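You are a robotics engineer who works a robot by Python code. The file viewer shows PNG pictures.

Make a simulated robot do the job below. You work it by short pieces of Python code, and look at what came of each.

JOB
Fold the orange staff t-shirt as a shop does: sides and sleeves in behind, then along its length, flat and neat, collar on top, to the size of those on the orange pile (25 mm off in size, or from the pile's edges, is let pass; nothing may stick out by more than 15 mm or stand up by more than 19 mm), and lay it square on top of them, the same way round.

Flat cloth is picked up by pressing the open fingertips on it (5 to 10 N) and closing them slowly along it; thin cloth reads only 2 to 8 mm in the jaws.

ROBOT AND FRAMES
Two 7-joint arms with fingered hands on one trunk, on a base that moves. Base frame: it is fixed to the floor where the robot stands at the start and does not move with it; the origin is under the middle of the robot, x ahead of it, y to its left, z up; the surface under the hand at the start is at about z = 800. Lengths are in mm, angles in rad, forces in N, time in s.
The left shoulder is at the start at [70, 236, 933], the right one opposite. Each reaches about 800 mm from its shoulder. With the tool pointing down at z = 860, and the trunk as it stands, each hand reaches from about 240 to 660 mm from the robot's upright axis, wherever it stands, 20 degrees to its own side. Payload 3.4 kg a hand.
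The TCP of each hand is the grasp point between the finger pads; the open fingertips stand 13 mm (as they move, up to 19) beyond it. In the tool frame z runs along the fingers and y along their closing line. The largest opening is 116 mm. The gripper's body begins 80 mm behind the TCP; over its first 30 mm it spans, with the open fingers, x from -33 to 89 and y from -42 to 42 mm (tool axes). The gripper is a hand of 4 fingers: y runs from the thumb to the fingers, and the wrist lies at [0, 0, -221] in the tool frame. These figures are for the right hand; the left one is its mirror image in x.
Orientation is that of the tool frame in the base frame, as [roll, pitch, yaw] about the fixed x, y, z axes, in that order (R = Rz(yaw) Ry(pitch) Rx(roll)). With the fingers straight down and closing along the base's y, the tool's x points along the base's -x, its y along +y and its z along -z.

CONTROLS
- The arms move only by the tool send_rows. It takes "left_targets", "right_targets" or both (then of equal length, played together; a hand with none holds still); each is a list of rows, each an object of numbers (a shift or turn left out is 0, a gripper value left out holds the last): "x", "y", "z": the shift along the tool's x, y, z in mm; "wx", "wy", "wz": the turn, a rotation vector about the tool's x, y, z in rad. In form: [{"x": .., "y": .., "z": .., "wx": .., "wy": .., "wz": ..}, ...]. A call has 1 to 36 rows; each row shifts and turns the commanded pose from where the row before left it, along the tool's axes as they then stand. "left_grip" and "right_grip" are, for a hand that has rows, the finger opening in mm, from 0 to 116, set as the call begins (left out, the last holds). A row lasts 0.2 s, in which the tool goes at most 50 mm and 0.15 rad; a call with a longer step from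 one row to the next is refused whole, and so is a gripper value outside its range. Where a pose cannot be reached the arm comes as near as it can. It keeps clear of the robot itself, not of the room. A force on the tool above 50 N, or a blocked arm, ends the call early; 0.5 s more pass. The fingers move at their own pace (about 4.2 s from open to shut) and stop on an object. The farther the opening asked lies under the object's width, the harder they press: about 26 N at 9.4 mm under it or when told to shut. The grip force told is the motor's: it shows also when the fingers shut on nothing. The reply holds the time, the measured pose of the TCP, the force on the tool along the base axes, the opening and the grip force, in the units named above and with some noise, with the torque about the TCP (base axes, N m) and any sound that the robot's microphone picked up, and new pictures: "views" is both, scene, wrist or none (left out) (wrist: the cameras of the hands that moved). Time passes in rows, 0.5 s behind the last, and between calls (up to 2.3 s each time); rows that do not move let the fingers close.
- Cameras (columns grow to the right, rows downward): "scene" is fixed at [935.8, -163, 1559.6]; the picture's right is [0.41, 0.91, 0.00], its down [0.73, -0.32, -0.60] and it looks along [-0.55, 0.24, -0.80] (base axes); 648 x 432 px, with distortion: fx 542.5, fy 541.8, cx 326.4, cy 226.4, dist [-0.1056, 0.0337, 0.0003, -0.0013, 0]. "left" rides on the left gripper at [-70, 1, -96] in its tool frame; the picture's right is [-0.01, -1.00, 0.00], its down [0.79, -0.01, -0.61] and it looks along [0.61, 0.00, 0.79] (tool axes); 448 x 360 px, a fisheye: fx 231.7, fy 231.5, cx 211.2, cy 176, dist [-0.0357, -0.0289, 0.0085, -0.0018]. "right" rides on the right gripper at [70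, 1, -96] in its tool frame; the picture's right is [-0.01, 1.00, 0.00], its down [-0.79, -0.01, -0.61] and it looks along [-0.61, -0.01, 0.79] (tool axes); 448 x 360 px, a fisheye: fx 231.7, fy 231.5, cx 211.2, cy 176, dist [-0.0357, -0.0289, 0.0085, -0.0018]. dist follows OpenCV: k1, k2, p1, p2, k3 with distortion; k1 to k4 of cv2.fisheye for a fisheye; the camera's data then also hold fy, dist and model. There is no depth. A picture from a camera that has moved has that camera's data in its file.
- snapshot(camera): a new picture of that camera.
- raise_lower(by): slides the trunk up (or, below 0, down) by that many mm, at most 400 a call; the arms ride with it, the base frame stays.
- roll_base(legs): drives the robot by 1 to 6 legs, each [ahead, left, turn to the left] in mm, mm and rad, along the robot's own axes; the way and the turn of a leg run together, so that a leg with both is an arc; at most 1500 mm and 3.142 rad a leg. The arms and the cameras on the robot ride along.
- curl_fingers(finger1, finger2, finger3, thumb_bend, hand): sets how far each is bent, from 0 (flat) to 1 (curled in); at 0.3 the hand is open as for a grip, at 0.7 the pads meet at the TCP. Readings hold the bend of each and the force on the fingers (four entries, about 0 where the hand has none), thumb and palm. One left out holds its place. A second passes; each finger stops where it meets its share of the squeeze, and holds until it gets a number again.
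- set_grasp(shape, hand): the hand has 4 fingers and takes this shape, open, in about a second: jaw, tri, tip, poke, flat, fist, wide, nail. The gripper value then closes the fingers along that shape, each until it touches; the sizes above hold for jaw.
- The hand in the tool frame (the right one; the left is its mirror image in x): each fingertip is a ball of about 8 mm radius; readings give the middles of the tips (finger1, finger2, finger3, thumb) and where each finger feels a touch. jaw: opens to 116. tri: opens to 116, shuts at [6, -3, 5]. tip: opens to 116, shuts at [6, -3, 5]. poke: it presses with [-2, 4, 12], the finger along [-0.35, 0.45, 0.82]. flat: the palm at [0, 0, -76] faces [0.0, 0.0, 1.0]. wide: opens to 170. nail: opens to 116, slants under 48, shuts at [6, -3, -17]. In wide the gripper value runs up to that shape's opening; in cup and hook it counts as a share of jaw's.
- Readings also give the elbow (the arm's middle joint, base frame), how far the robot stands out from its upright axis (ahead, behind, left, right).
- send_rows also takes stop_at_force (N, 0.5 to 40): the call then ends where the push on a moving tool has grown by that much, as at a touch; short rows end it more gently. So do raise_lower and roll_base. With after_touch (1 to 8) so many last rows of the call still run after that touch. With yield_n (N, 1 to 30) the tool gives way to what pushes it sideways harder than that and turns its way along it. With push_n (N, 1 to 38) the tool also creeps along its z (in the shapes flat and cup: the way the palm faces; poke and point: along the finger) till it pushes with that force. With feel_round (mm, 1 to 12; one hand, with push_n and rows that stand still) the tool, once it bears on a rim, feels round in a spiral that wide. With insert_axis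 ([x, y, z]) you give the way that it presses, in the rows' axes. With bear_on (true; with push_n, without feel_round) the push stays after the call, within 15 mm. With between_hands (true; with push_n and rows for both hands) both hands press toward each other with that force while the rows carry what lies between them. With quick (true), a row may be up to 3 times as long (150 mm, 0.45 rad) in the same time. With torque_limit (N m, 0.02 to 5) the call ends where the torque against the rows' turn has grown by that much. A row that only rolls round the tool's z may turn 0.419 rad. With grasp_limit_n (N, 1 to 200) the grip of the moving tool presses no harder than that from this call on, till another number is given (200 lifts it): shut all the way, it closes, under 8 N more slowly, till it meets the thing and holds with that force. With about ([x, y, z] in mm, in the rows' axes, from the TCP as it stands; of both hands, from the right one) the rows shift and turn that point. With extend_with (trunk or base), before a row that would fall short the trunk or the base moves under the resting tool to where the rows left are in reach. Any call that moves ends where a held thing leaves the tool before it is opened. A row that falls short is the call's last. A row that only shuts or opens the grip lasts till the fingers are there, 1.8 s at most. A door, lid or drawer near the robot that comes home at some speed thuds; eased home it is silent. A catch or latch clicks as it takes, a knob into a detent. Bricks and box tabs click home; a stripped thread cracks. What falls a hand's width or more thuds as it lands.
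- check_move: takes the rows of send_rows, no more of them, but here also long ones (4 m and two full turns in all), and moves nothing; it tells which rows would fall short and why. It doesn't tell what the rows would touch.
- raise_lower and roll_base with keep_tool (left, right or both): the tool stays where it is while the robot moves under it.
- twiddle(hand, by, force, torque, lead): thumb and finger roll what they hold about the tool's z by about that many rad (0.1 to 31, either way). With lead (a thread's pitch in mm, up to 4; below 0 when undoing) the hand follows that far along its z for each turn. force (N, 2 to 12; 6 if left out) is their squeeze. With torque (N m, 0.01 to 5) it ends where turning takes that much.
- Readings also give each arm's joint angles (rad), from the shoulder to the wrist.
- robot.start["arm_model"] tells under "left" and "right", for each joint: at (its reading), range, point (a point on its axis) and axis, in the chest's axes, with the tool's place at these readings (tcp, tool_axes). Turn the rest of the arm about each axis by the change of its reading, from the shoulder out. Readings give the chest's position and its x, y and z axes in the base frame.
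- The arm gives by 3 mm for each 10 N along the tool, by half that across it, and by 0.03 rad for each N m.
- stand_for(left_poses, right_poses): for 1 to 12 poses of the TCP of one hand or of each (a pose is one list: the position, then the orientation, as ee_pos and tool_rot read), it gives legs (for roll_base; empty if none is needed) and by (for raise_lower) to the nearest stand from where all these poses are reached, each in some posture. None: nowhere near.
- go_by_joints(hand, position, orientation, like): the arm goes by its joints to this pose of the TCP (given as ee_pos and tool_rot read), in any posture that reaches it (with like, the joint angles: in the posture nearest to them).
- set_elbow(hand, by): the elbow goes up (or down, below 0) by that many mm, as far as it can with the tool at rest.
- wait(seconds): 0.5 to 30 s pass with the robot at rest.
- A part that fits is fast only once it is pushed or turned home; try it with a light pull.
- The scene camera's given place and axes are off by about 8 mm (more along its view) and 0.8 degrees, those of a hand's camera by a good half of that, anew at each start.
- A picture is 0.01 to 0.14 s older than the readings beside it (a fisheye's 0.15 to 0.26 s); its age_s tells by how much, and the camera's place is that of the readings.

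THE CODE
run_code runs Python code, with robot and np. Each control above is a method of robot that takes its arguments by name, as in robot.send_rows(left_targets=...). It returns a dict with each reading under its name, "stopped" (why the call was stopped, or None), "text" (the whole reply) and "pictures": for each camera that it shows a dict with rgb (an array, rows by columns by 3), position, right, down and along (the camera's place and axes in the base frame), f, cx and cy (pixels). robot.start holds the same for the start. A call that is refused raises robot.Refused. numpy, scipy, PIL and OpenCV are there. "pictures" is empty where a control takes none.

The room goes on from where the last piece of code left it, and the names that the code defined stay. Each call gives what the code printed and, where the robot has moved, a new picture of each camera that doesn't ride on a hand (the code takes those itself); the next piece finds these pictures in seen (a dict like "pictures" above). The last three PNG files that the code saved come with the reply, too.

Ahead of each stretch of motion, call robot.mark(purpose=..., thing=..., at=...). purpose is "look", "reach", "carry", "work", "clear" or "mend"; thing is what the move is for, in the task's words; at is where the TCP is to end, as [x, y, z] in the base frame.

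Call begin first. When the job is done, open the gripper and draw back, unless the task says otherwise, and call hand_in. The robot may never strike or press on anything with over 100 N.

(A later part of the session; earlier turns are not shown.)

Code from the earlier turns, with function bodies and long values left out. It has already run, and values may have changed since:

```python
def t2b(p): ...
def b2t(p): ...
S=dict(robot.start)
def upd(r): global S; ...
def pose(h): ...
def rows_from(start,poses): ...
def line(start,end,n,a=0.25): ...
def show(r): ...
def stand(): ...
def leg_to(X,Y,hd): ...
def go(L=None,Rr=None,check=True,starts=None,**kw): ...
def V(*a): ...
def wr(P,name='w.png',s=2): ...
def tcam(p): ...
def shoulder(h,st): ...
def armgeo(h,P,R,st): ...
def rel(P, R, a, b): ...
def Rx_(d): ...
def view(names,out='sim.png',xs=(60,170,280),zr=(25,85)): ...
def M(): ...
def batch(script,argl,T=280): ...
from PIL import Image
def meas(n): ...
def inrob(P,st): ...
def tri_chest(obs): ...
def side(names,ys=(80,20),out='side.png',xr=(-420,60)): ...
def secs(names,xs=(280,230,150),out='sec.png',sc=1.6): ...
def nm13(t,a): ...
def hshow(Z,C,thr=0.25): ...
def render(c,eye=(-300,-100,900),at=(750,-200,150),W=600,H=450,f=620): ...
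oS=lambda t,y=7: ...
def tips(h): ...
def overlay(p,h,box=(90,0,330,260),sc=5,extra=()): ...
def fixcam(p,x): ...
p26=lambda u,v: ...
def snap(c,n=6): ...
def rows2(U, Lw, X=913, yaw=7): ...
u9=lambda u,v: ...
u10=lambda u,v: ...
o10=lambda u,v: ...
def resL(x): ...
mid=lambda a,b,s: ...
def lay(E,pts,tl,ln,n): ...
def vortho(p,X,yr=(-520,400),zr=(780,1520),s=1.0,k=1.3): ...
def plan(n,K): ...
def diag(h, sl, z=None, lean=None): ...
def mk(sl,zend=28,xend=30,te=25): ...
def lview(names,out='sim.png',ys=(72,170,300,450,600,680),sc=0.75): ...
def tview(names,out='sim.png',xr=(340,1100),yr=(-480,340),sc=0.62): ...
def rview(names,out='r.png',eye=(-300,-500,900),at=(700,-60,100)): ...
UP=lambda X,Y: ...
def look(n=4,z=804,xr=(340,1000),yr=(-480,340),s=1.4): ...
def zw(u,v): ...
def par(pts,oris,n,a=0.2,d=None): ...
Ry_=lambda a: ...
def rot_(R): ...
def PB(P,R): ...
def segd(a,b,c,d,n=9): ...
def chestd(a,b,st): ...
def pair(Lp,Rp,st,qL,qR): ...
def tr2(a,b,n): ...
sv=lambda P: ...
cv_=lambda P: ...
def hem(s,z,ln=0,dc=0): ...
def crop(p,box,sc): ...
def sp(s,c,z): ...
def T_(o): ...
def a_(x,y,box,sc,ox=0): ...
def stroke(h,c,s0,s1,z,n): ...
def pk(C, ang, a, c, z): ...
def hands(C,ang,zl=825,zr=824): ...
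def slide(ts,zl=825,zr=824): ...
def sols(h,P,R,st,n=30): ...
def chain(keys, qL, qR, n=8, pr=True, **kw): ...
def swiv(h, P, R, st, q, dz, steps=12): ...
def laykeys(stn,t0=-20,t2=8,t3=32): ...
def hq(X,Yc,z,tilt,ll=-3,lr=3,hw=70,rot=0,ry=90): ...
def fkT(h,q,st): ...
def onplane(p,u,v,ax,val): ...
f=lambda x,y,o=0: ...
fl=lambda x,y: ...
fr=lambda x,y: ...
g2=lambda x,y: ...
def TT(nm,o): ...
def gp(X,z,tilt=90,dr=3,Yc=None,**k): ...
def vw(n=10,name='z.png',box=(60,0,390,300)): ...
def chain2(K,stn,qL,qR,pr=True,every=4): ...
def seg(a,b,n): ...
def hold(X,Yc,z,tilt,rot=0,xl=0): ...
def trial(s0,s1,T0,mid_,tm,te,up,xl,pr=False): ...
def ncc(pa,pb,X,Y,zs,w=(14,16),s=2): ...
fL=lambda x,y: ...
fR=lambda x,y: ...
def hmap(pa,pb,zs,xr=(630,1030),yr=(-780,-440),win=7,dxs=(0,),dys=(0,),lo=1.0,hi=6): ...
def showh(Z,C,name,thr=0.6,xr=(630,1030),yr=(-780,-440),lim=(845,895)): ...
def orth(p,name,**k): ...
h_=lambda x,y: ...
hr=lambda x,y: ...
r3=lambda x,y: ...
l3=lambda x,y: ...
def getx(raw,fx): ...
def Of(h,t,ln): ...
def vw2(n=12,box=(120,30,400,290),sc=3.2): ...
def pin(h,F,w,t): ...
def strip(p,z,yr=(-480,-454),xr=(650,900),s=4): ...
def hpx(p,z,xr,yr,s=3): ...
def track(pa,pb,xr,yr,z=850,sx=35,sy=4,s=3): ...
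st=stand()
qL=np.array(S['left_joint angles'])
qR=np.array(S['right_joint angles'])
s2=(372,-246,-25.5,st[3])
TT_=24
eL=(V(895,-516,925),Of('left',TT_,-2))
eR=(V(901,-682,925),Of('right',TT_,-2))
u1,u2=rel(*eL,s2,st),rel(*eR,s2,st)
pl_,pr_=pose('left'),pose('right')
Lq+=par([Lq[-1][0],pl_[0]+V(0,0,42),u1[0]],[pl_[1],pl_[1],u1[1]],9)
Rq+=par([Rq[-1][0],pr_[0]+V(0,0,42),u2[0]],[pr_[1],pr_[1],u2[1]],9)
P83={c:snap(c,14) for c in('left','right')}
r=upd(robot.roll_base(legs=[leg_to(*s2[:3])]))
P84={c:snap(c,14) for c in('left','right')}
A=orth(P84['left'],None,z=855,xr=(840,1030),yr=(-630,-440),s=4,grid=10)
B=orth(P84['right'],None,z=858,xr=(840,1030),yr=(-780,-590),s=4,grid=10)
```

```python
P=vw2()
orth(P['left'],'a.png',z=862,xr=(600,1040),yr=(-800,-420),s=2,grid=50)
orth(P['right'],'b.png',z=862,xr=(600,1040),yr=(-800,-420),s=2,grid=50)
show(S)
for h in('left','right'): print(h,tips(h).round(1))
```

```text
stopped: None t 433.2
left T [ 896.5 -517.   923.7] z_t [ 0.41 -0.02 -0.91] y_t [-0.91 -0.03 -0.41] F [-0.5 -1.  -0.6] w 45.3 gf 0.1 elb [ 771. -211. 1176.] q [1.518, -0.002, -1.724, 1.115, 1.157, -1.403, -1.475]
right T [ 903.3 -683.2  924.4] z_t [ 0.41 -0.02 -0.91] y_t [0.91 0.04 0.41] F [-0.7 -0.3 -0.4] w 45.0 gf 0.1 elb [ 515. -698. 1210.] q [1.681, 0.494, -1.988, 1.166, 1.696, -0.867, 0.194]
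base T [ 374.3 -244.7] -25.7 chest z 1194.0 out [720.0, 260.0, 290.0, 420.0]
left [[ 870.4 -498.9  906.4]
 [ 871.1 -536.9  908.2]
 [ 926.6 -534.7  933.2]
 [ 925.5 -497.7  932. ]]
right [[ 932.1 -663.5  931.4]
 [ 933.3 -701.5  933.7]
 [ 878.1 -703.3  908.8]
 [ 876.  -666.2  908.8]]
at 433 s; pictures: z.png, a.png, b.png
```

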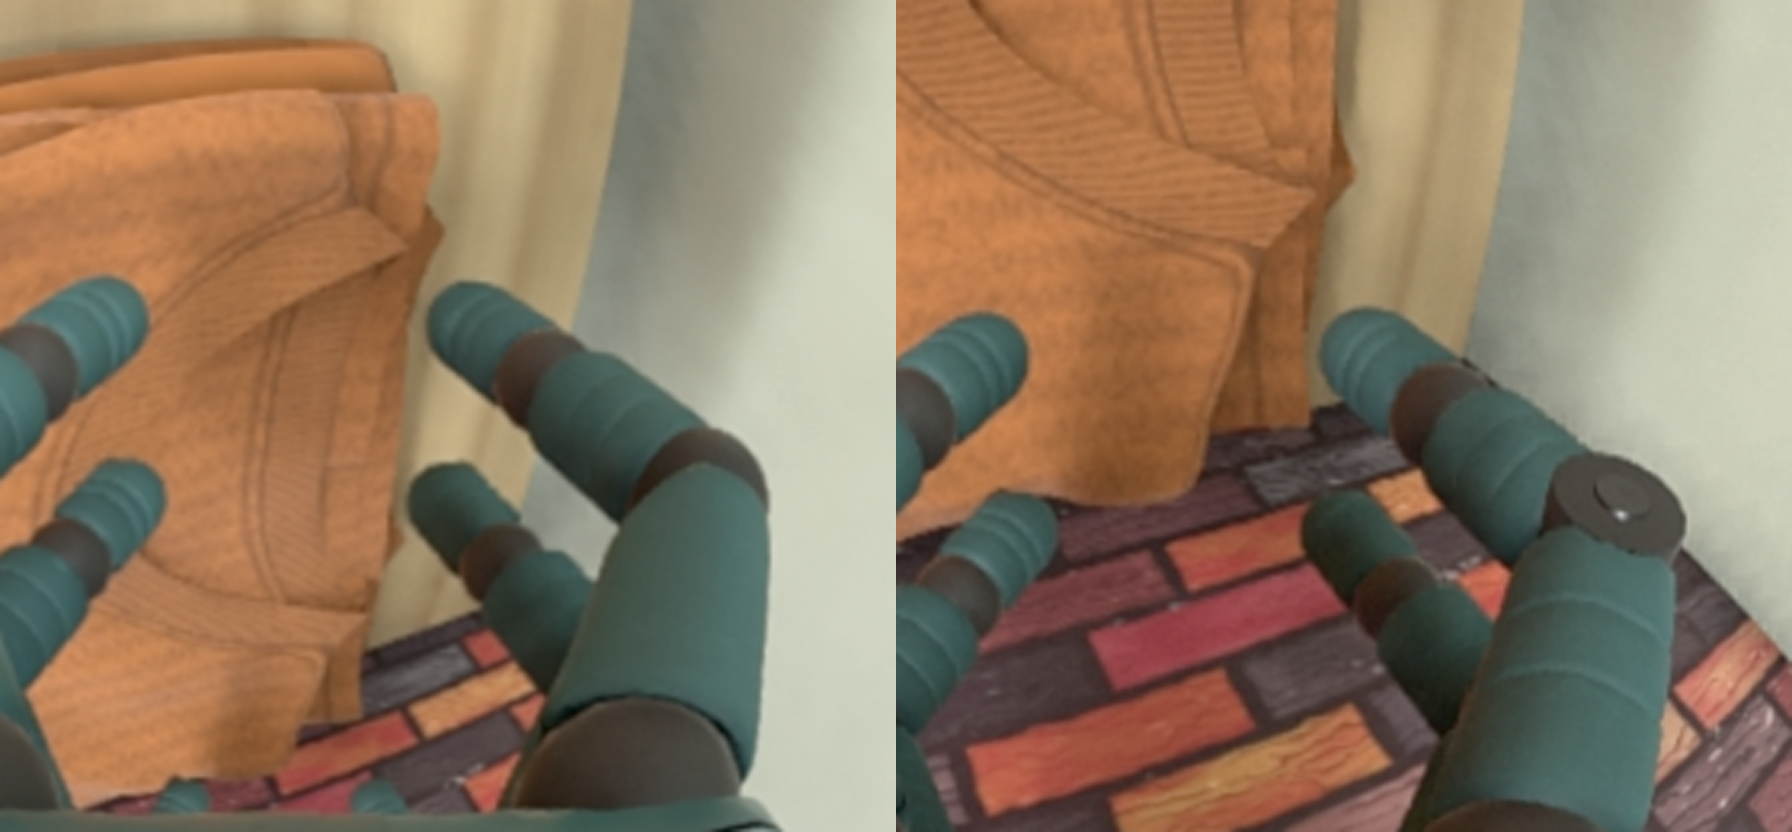

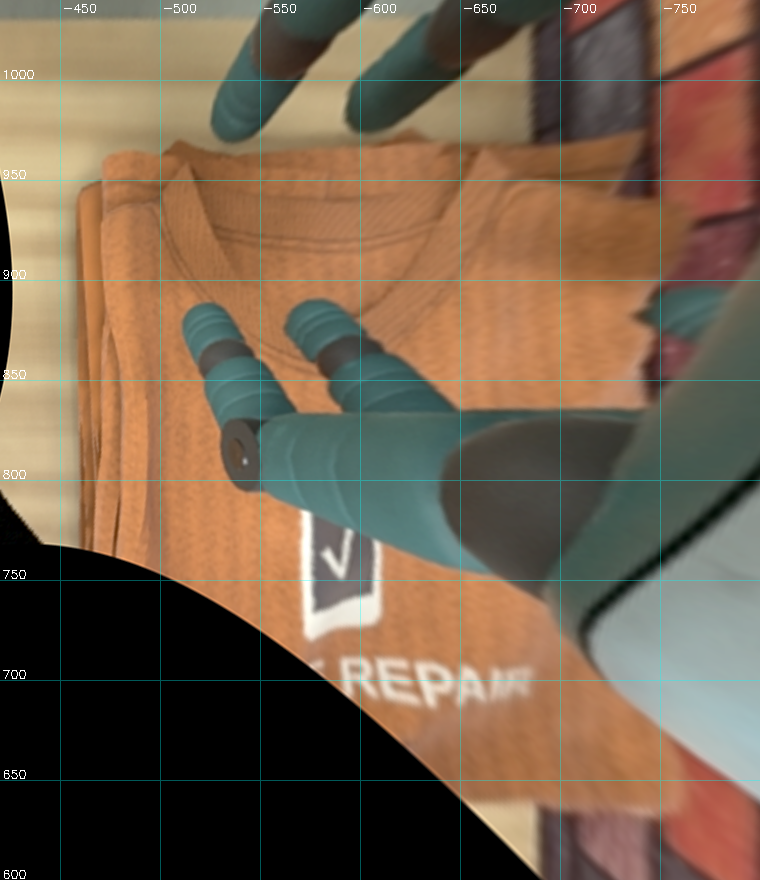

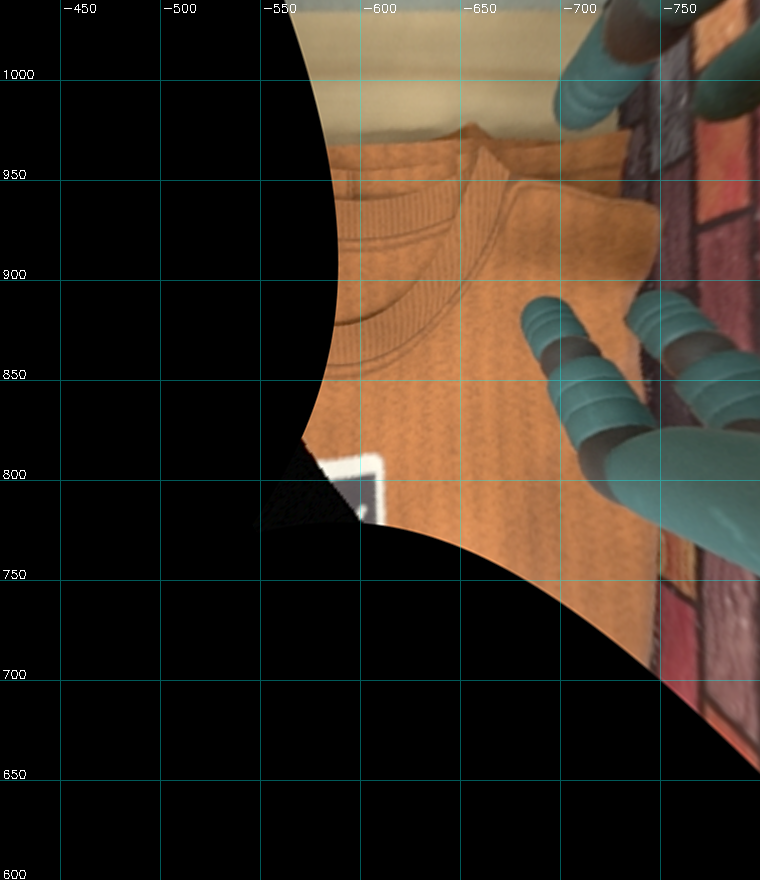

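```python
L0,R0=pose('left'),pose('right')
Lt=(np.array([897,-517,873.]),Of('left',24,-2)); Rt=(np.array([903,-683,874.]),Of('right',24,-2))
robot.mark(purpose='reach',thing='orange staff t-shirt',at=t2b(Lt[0]).tolist())
r=go(line(L0,Lt,7),line(R0,Rt,7),left_grip=14,right_grip=14)
for h in('left','right'): print(h,tips(h).round(1))
P=vw2()
```

```text
Traceback (most recent call last):
  File "code258", line 2, in <module>
    Lt=(np.array([897,-517,873.]),Of('left',24,-2)); Rt=(np.array([903,-683,874.]),Of('right',24,-2))
                                  ~~^^^^^^^^^^^^^^
  File "code244", line 3, in Of
    def Of(h,t,ln): return Rz_(2)@ori(0,t)@ori(0).T@Rx_(ln)@ori(90 if h=='left' else 270)
                                  ~~~^^^^^
  File "code4", line 22, in ori
    return Ro.from_euler('x',np.radians(lean)).as_matrix()@Ro.from_euler('y',-np.radians(fwd)).as_matrix()@Ro.from_euler('z',np.radians(yaw)).as_matrix()@R0
           ~~~~~~~~~~~~~~~~~~~~~~~~~~~~~~~~~~~~~~~~~~~~~~~~~~~~~~~~~~~~~~~~~~~~~~~~~~~~~~~~~~~~~~~~~~~~~~~~~~~~~~~~~~~~~~~~~~~~~~~~~~~~~~~~~~~~~~~~~~~~~~^~~
ValueError: setting an array element with a sequence. The requested array has an inhomogeneous shape after 2 dimensions. The detected shape was (2, 3) + inhomogeneous part.
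at 433 s; pictures: none, as the robot has not moved
```

```python
R0=np.diag([-1.,1,-1])
for h in('left','right'): print(Of(h,24,-2).round(2),pose(h)[1].round(2),sep='\n')
```

```text
[[ 0.02 -0.91  0.41]
 [-1.   -0.03 -0.02]
 [ 0.03 -0.41 -0.91]]
[[ 0.02 -0.91  0.41]
 [-1.   -0.03 -0.02]
 [ 0.03 -0.41 -0.91]]
[[-0.02  0.91  0.41]
 [ 1.    0.03 -0.02]
 [-0.03  0.41 -0.91]]
[[-0.02  0.91  0.41]
 [ 1.    0.04 -0.02]
 [-0.03  0.41 -0.91]]
at 433 s; pictures: none, as the robot has not moved
```

```python
Lt=(np.array([897,-517,873.]),Of('left',24,-2)); Rt=(np.array([903,-683,874.]),Of('right',24,-2))
robot.mark(purpose='reach',thing='orange staff t-shirt',at=t2b(Lt[0]).tolist())
r=go(line(pose('left'),Lt,7),line(pose('right'),Rt,7),left_grip=14,right_grip=14)
for h in('left','right'): print(h,tips(h).round(1))
P=vw2()
```

```text
stopped: None t 435.3
left T [ 896.3 -517.4  873.7] z_t [ 0.41 -0.02 -0.91] y_t [-0.91 -0.03 -0.41] F [ 0.1 -0.4  0.3] w 14.6 gf 0.1 elb [ 764. -217. 1149.] q [1.424, -0.037, -1.765, 1.037, 1.096, -1.321, -1.468]
right T [ 902.2 -683.   874.9] z_t [ 0.41 -0.02 -0.91] y_t [0.91 0.04 0.41] F [-0.8 -0.8 -0.1] w 13.9 gf 0.1 elb [ 523. -692. 1183.] q [1.573, 0.461, -1.988, 1.098, 1.655, -0.791, 0.187]
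base T [ 374.4 -244.8] -25.7 chest z 1194.1 out [710.0, 260.0, 290.0, 410.0]
left [[ 883.6 -499.5  863.8]
 [ 884.6 -536.5  863.9]
 [ 911.6 -536.2  877. ]
 [ 911.  -499.1  875.7]]
right [[ 918.2 -663.3  875.8]
 [ 918.2 -701.   876.8]
 [ 891.5 -701.5  866.3]
 [ 889.6 -665.8  863.5]]
at 435 s; pictures: scene, z.png
```

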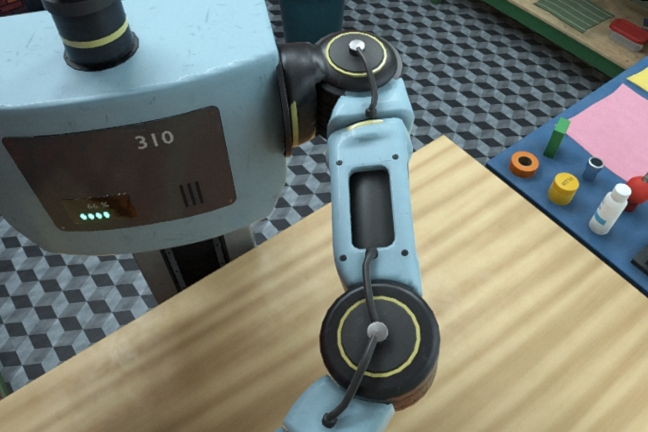

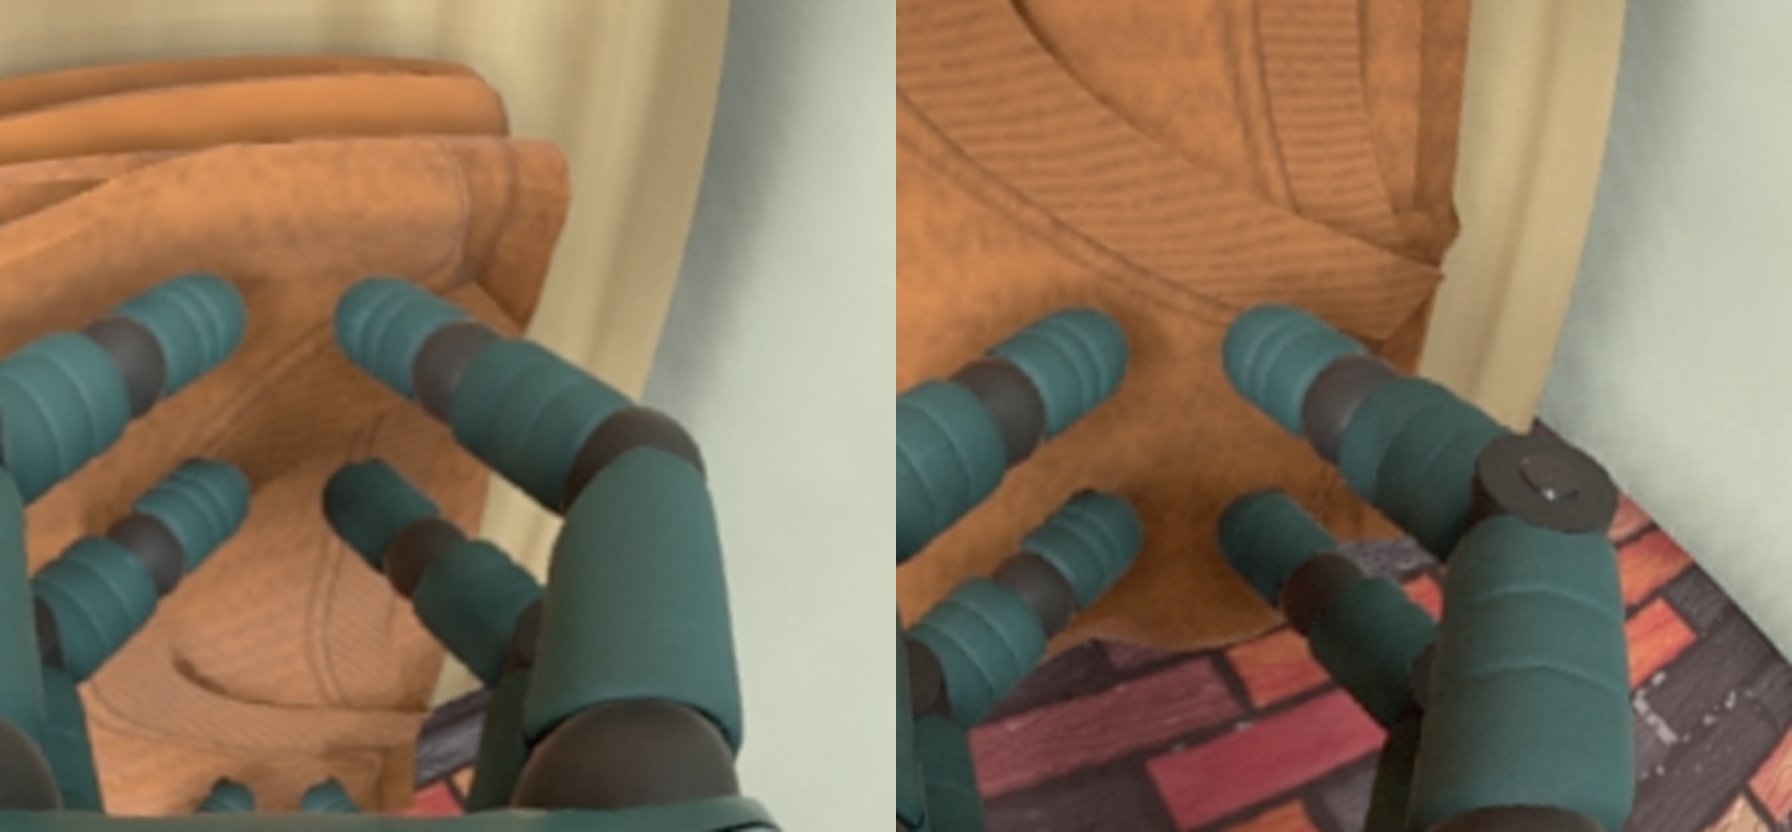

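```python
pl,pr=pose('left'),pose('right')
d=np.array([36,1.2,0.])
Lp=[pl]*5+line(pl,(pl[0]+d,pl[1]),12); Rp=[pr]*5+line(pr,(pr[0]+d,pr[1]),12)
robot.mark(purpose='work',thing='orange staff t-shirt',at=t2b(pl[0]+d+[3,0,-7]).tolist())
r=go(Lp,Rp,push_n=5)
for h in('left','right'): print(h,tips(h).round(1))
P=vw2()
orth(P['left'],'a.png',z=860,xr=(600,1040),yr=(-800,-420),s=2,grid=50)
orth(P['right'],'b.png',z=860,xr=(600,1040),yr=(-800,-420),s=2,grid=50)
```

```text
stopped: None t 439.3
left T [ 932.9 -515.5  870.2] z_t [ 0.41 -0.02 -0.91] y_t [-0.91 -0.03 -0.41] F [-0.3 -1.4  0.2] w 15.5 gf 0.0 elb [ 758. -223. 1144.] q [1.401, -0.065, -1.738, 0.859, 1.115, -1.262, -1.609]
right T [ 942.1 -682.7  866.6] z_t [ 0.41 -0.02 -0.91] y_t [0.91 0.03 0.41] F [-1.8 -1.4  0.9] w 14.3 gf 0.0 elb [ 558. -647. 1156.] q [1.463, 0.253, -1.888, 0.707, 1.745, -0.846, -0.024]
base T [ 374.4 -244.8] -25.7 chest z 1194.1 out [750.0, 260.0, 290.0, 350.0]
left [[ 920.1 -497.6  860.3]
 [ 921.2 -534.6  860.5]
 [ 948.3 -534.2  873.4]
 [ 947.7 -497.1  872. ]]
right [[ 958.2 -663.1  867.6]
 [ 958.1 -700.8  868.5]
 [ 930.4 -702.   857. ]
 [ 929.6 -665.5  855.2]]
at 440 s; pictures: scene, z.png, a.png, b.png
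```

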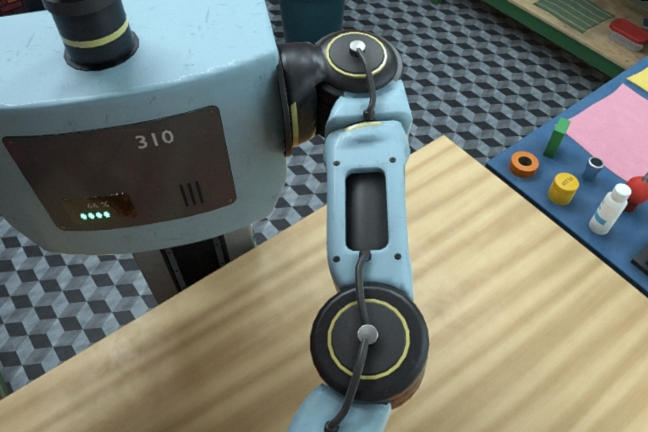

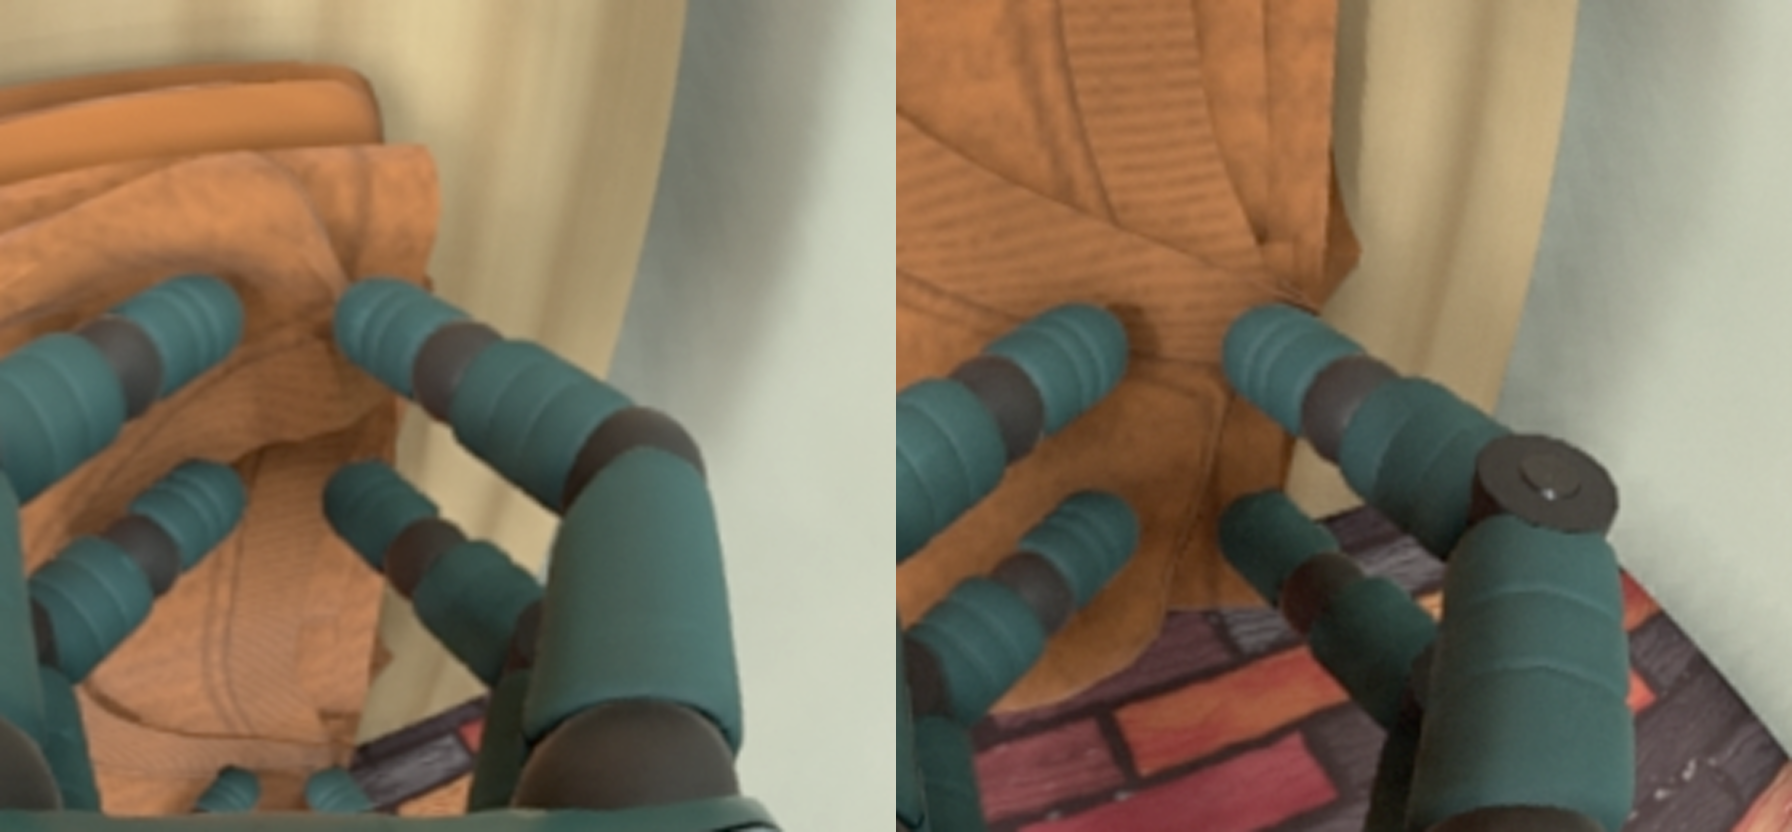

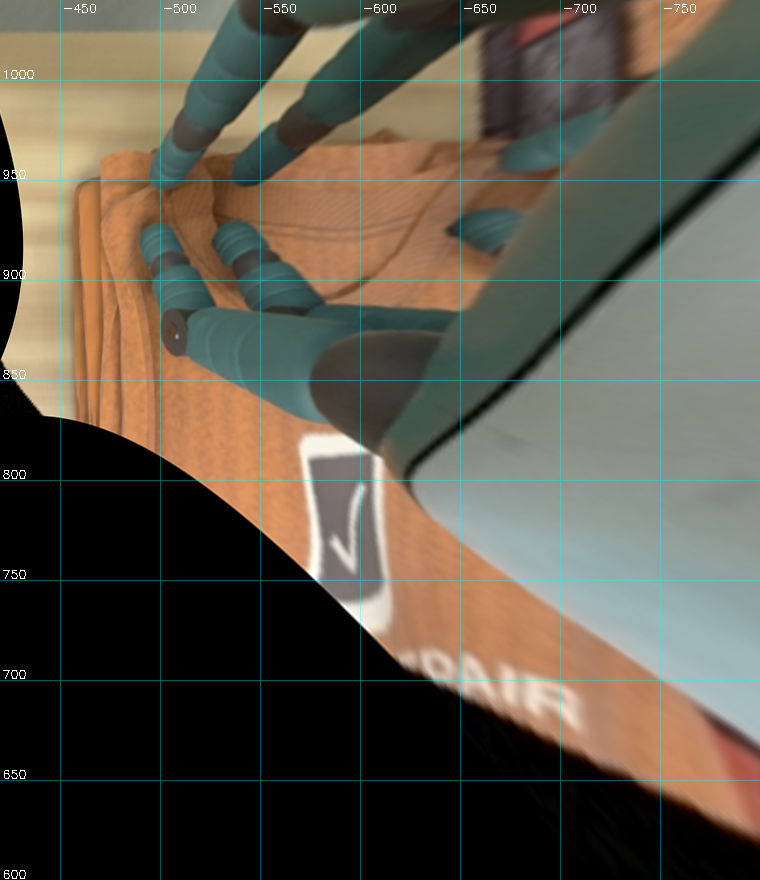

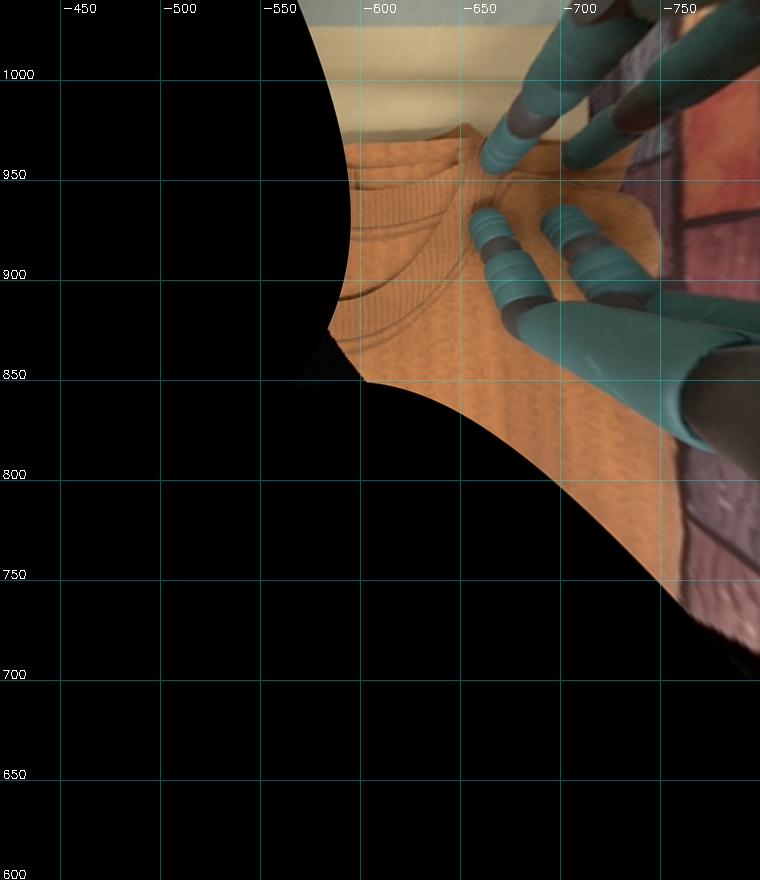

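```python
print(r['text'])
wr(P,'w.png',2)
```

```text
clock: 439.3
left_ee_pos: [1026.0, -288.8, 870.2]
left_tool_rot: [-2.724, -0.035, -1.319]
left_ft_force: [0.0, -1.4, 0.2]
left_torque: [0.17, 0.02, 0.05]
left_gripper_width: 15.5
left_grip_force: 0.0
left_shape: jaw
left_bend: [0.65, 0.65, 0.66, 0.65]
left_finger forces: [0.0, 0.1, 0.1, 0.1, 0.0, 0.0]
left_fingertips: [[-18.5, 15.1, 3.4], [18.5, 15.3, 4.5], [19.2, -14.7, 3.7], [-18.0, -14.8, 3.9]]
left_joint angles: [1.401, -0.065, -1.738, 0.859, 1.115, -1.262, -1.609]
left_elbow: [789.0, -44.0, 1144.0]
right_ee_pos: [1073.1, -449.5, 866.6]
right_tool_rot: [2.723, 0.03, 1.824]
right_ft_force: [-1.4, -1.8, 0.9]
right_torque: [0.22, -0.06, 0.06]
right_gripper_width: 14.3
right_grip_force: 0.0
right_shape: jaw
right_bend: [0.65, 0.65, 0.65, 0.65]
right_finger forces: [0.1, 0.1, 0.0, 0.0, 0.0, 0.1]
right_fingertips: [[19.2, 15.7, 5.3], [-18.5, 14.8, 5.1], [-18.8, -15.2, 4.4], [17.8, -15.5, 5.0]]
right_joint angles: [1.463, 0.253, -1.888, 0.707, 1.745, -0.846, -0.024]
right_elbow: [691.0, -502.0, 1156.0]
left joints allow a turn about the tool's z of: [1.396, -4.887]
right joints allow a turn about the tool's z of: [2.967, -2.967]
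trunk travel left (down, up): [-701.0, 239.0]
robot x, y, heading: [420.4, -152.8, -0.219]
stands out: [750.0, 260.0, 290.0, 350.0]
chest position: [423.3, -158.9, 1194.1]
chest axes: [[0.9766, -0.2151, -0.0033], [0.2151, 0.9766, 0.0006], [0.003, -0.0013, 1.0]]
at 440 s; pictures: w.png
```

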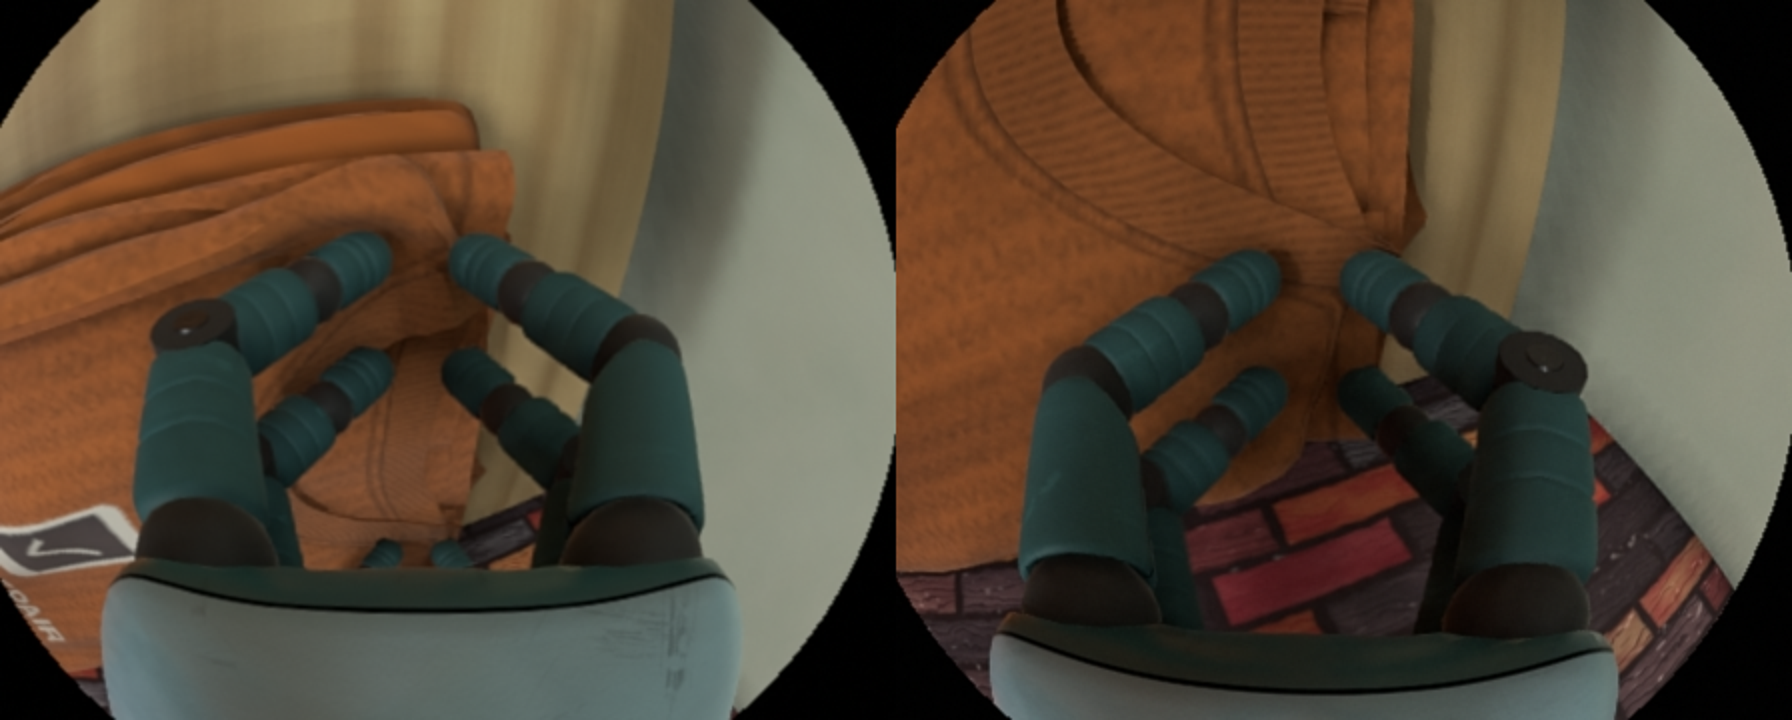

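```python
pl,pr=pose('left'),pose('right')
for dx,t in[(15,24),(25,24),(25,28),(35,30)]:
    Lp=line(pl,(pl[0]+[dx,0,-5],Of('left',t,-2)),8); Rp=line(pr,(pr[0]+[dx,0,-3],Of('right',t,-2)),8)
    print(dx,t,robot.check_move(left_targets=rows_from(pl,Lp),right_targets=rows_from(pr,Rp))['text'][:300])
print(stand(), shoulder('left',stand()), shoulder('right',stand()))
Image.fromarray(np.hstack([crop(P['left'],(130,60,290,260),5.5),crop(P['right'],(130,40,290,240),5.5)]).astype(np.uint8)).save('z.png')
```

```text
15 24 every row is in reach
left fingertips at the last pose, as now bent (base frame): [[1025.0, -270.0, 854.0], [1034.0, -307.0, 856.0], [1061.0, -300.0, 868.0], [1052.0, -264.0, 867.0]]
right fingertips at the last pose, as now bent (base frame): [[1099.0, -423.0, 864.0], [1108.0, -460.0, 865.0], [1081
25 24 right hand would fall short: row 7 (row 7: the arm is stretched; short by 3.0 mm and 0.0 rad; the last pose is in reach with the trunk moved by -50.0 mm; with extend_with the robot looks for a place from which the rows are in reach)
left fingertips at the last pose, as now bent (base frame): [[1035.
25 28 every row is in reach
left fingertips at the last pose, as now bent (base frame): [[1036.0, -268.0, 853.0], [1045.0, -305.0, 855.0], [1070.0, -298.0, 869.0], [1061.0, -262.0, 868.0]]
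right fingertips at the last pose, as now bent (base frame): [[1108.0, -422.0, 865.0], [1117.0, -458.0, 867.0], [1092
35 30 every row is in reach
left fingertips at the last pose, as now bent (base frame): [[1046.0, -265.0, 853.0], [1055.0, -302.0, 855.0], [1080.0, -295.0, 870.0], [1071.0, -260.0, 869.0]]
right fingertips at the last pose, as now bent (base frame): [[1118.0, -419.0, 866.0], [1127.0, -456.0, 867.0], [1102
(np.float64(374.40055781496835), np.float64(-244.76156215353856), np.float64(-25.747775713365026), 1194.1) [ 543.5743042   -64.33915907 1194.1       ] [ 338.53264687 -489.4766883  1194.1       ]
at 443 s; pictures: scene, z.png
```

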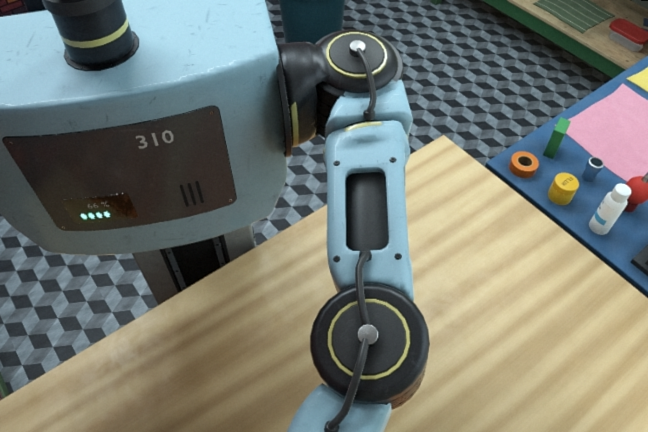

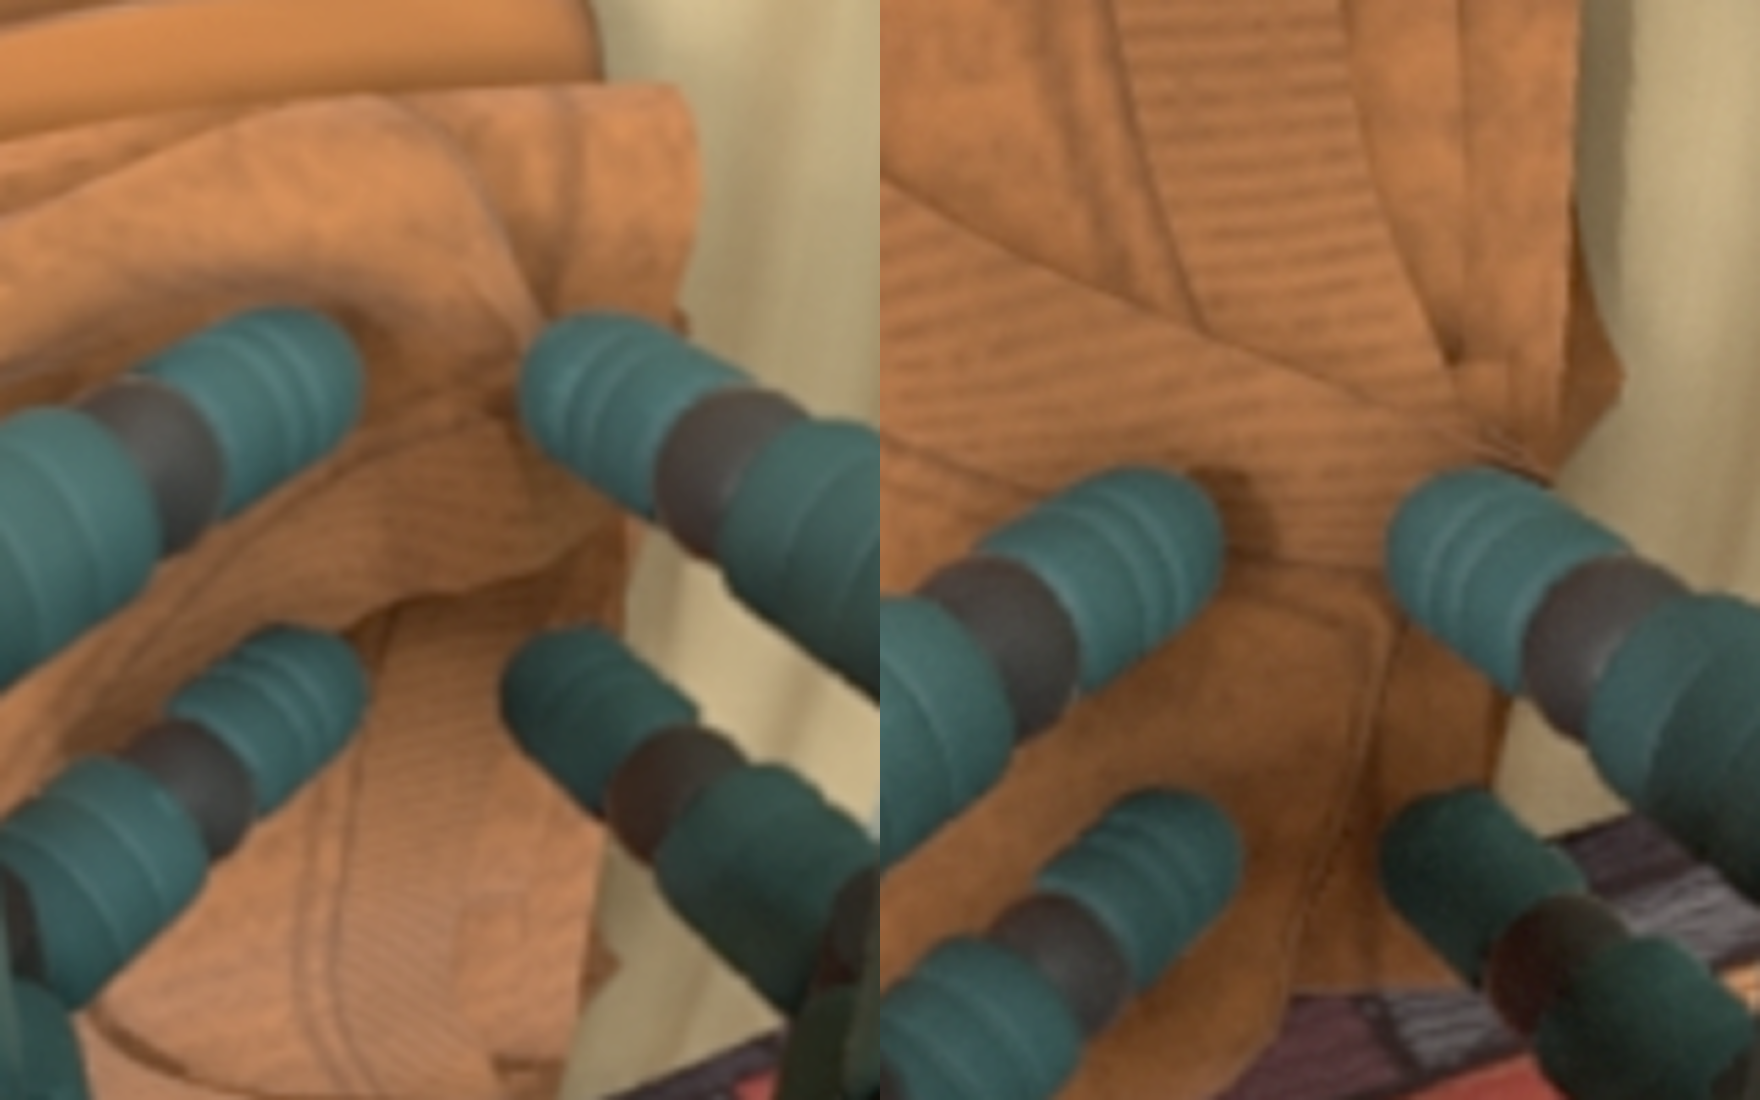

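```python
pl,pr=pose('left'),pose('right')
Lt=(np.array([928,-516,912.]),Of('left',24,-2)); Rt=(np.array([936,-683,912.]),Of('right',24,-2))
robot.mark(purpose='clear',thing='orange staff t-shirt',at=t2b(Lt[0]).tolist())
r=go(line(pl,Lt,7),line(pr,Rt,7))
P=vw2()
orth(P['left'],'a.png',z=860,xr=(600,1040),yr=(-800,-420),s=2,grid=50)
orth(P['right'],'b.png',z=860,xr=(600,1040),yr=(-800,-420),s=2,grid=50)
```

```text
stopped: None t 444.8
left T [ 928.8 -515.8  911.8] z_t [ 0.41 -0.02 -0.91] y_t [-0.91 -0.03 -0.41] F [ 0.1 -1.4 -0.1] w 15.2 gf 0.0 elb [ 766. -217. 1164.] q [1.473, -0.03, -1.698, 0.955, 1.131, -1.354, -1.595]
right T [ 936.2 -683.1  911.3] z_t [ 0.41 -0.02 -0.91] y_t [0.91 0.03 0.41] F [-0.3 -1.5 -0.8] w 15.5 gf 0.1 elb [ 545. -667. 1184.] q [1.564, 0.344, -1.881, 0.883, 1.702, -0.906, 0.075]
base T [ 374.4 -244.8] -25.7 chest z 1194.1 out [740.0, 260.0, 290.0, 380.0]
at 445 s; pictures: scene, z.png, a.png, b.png
```

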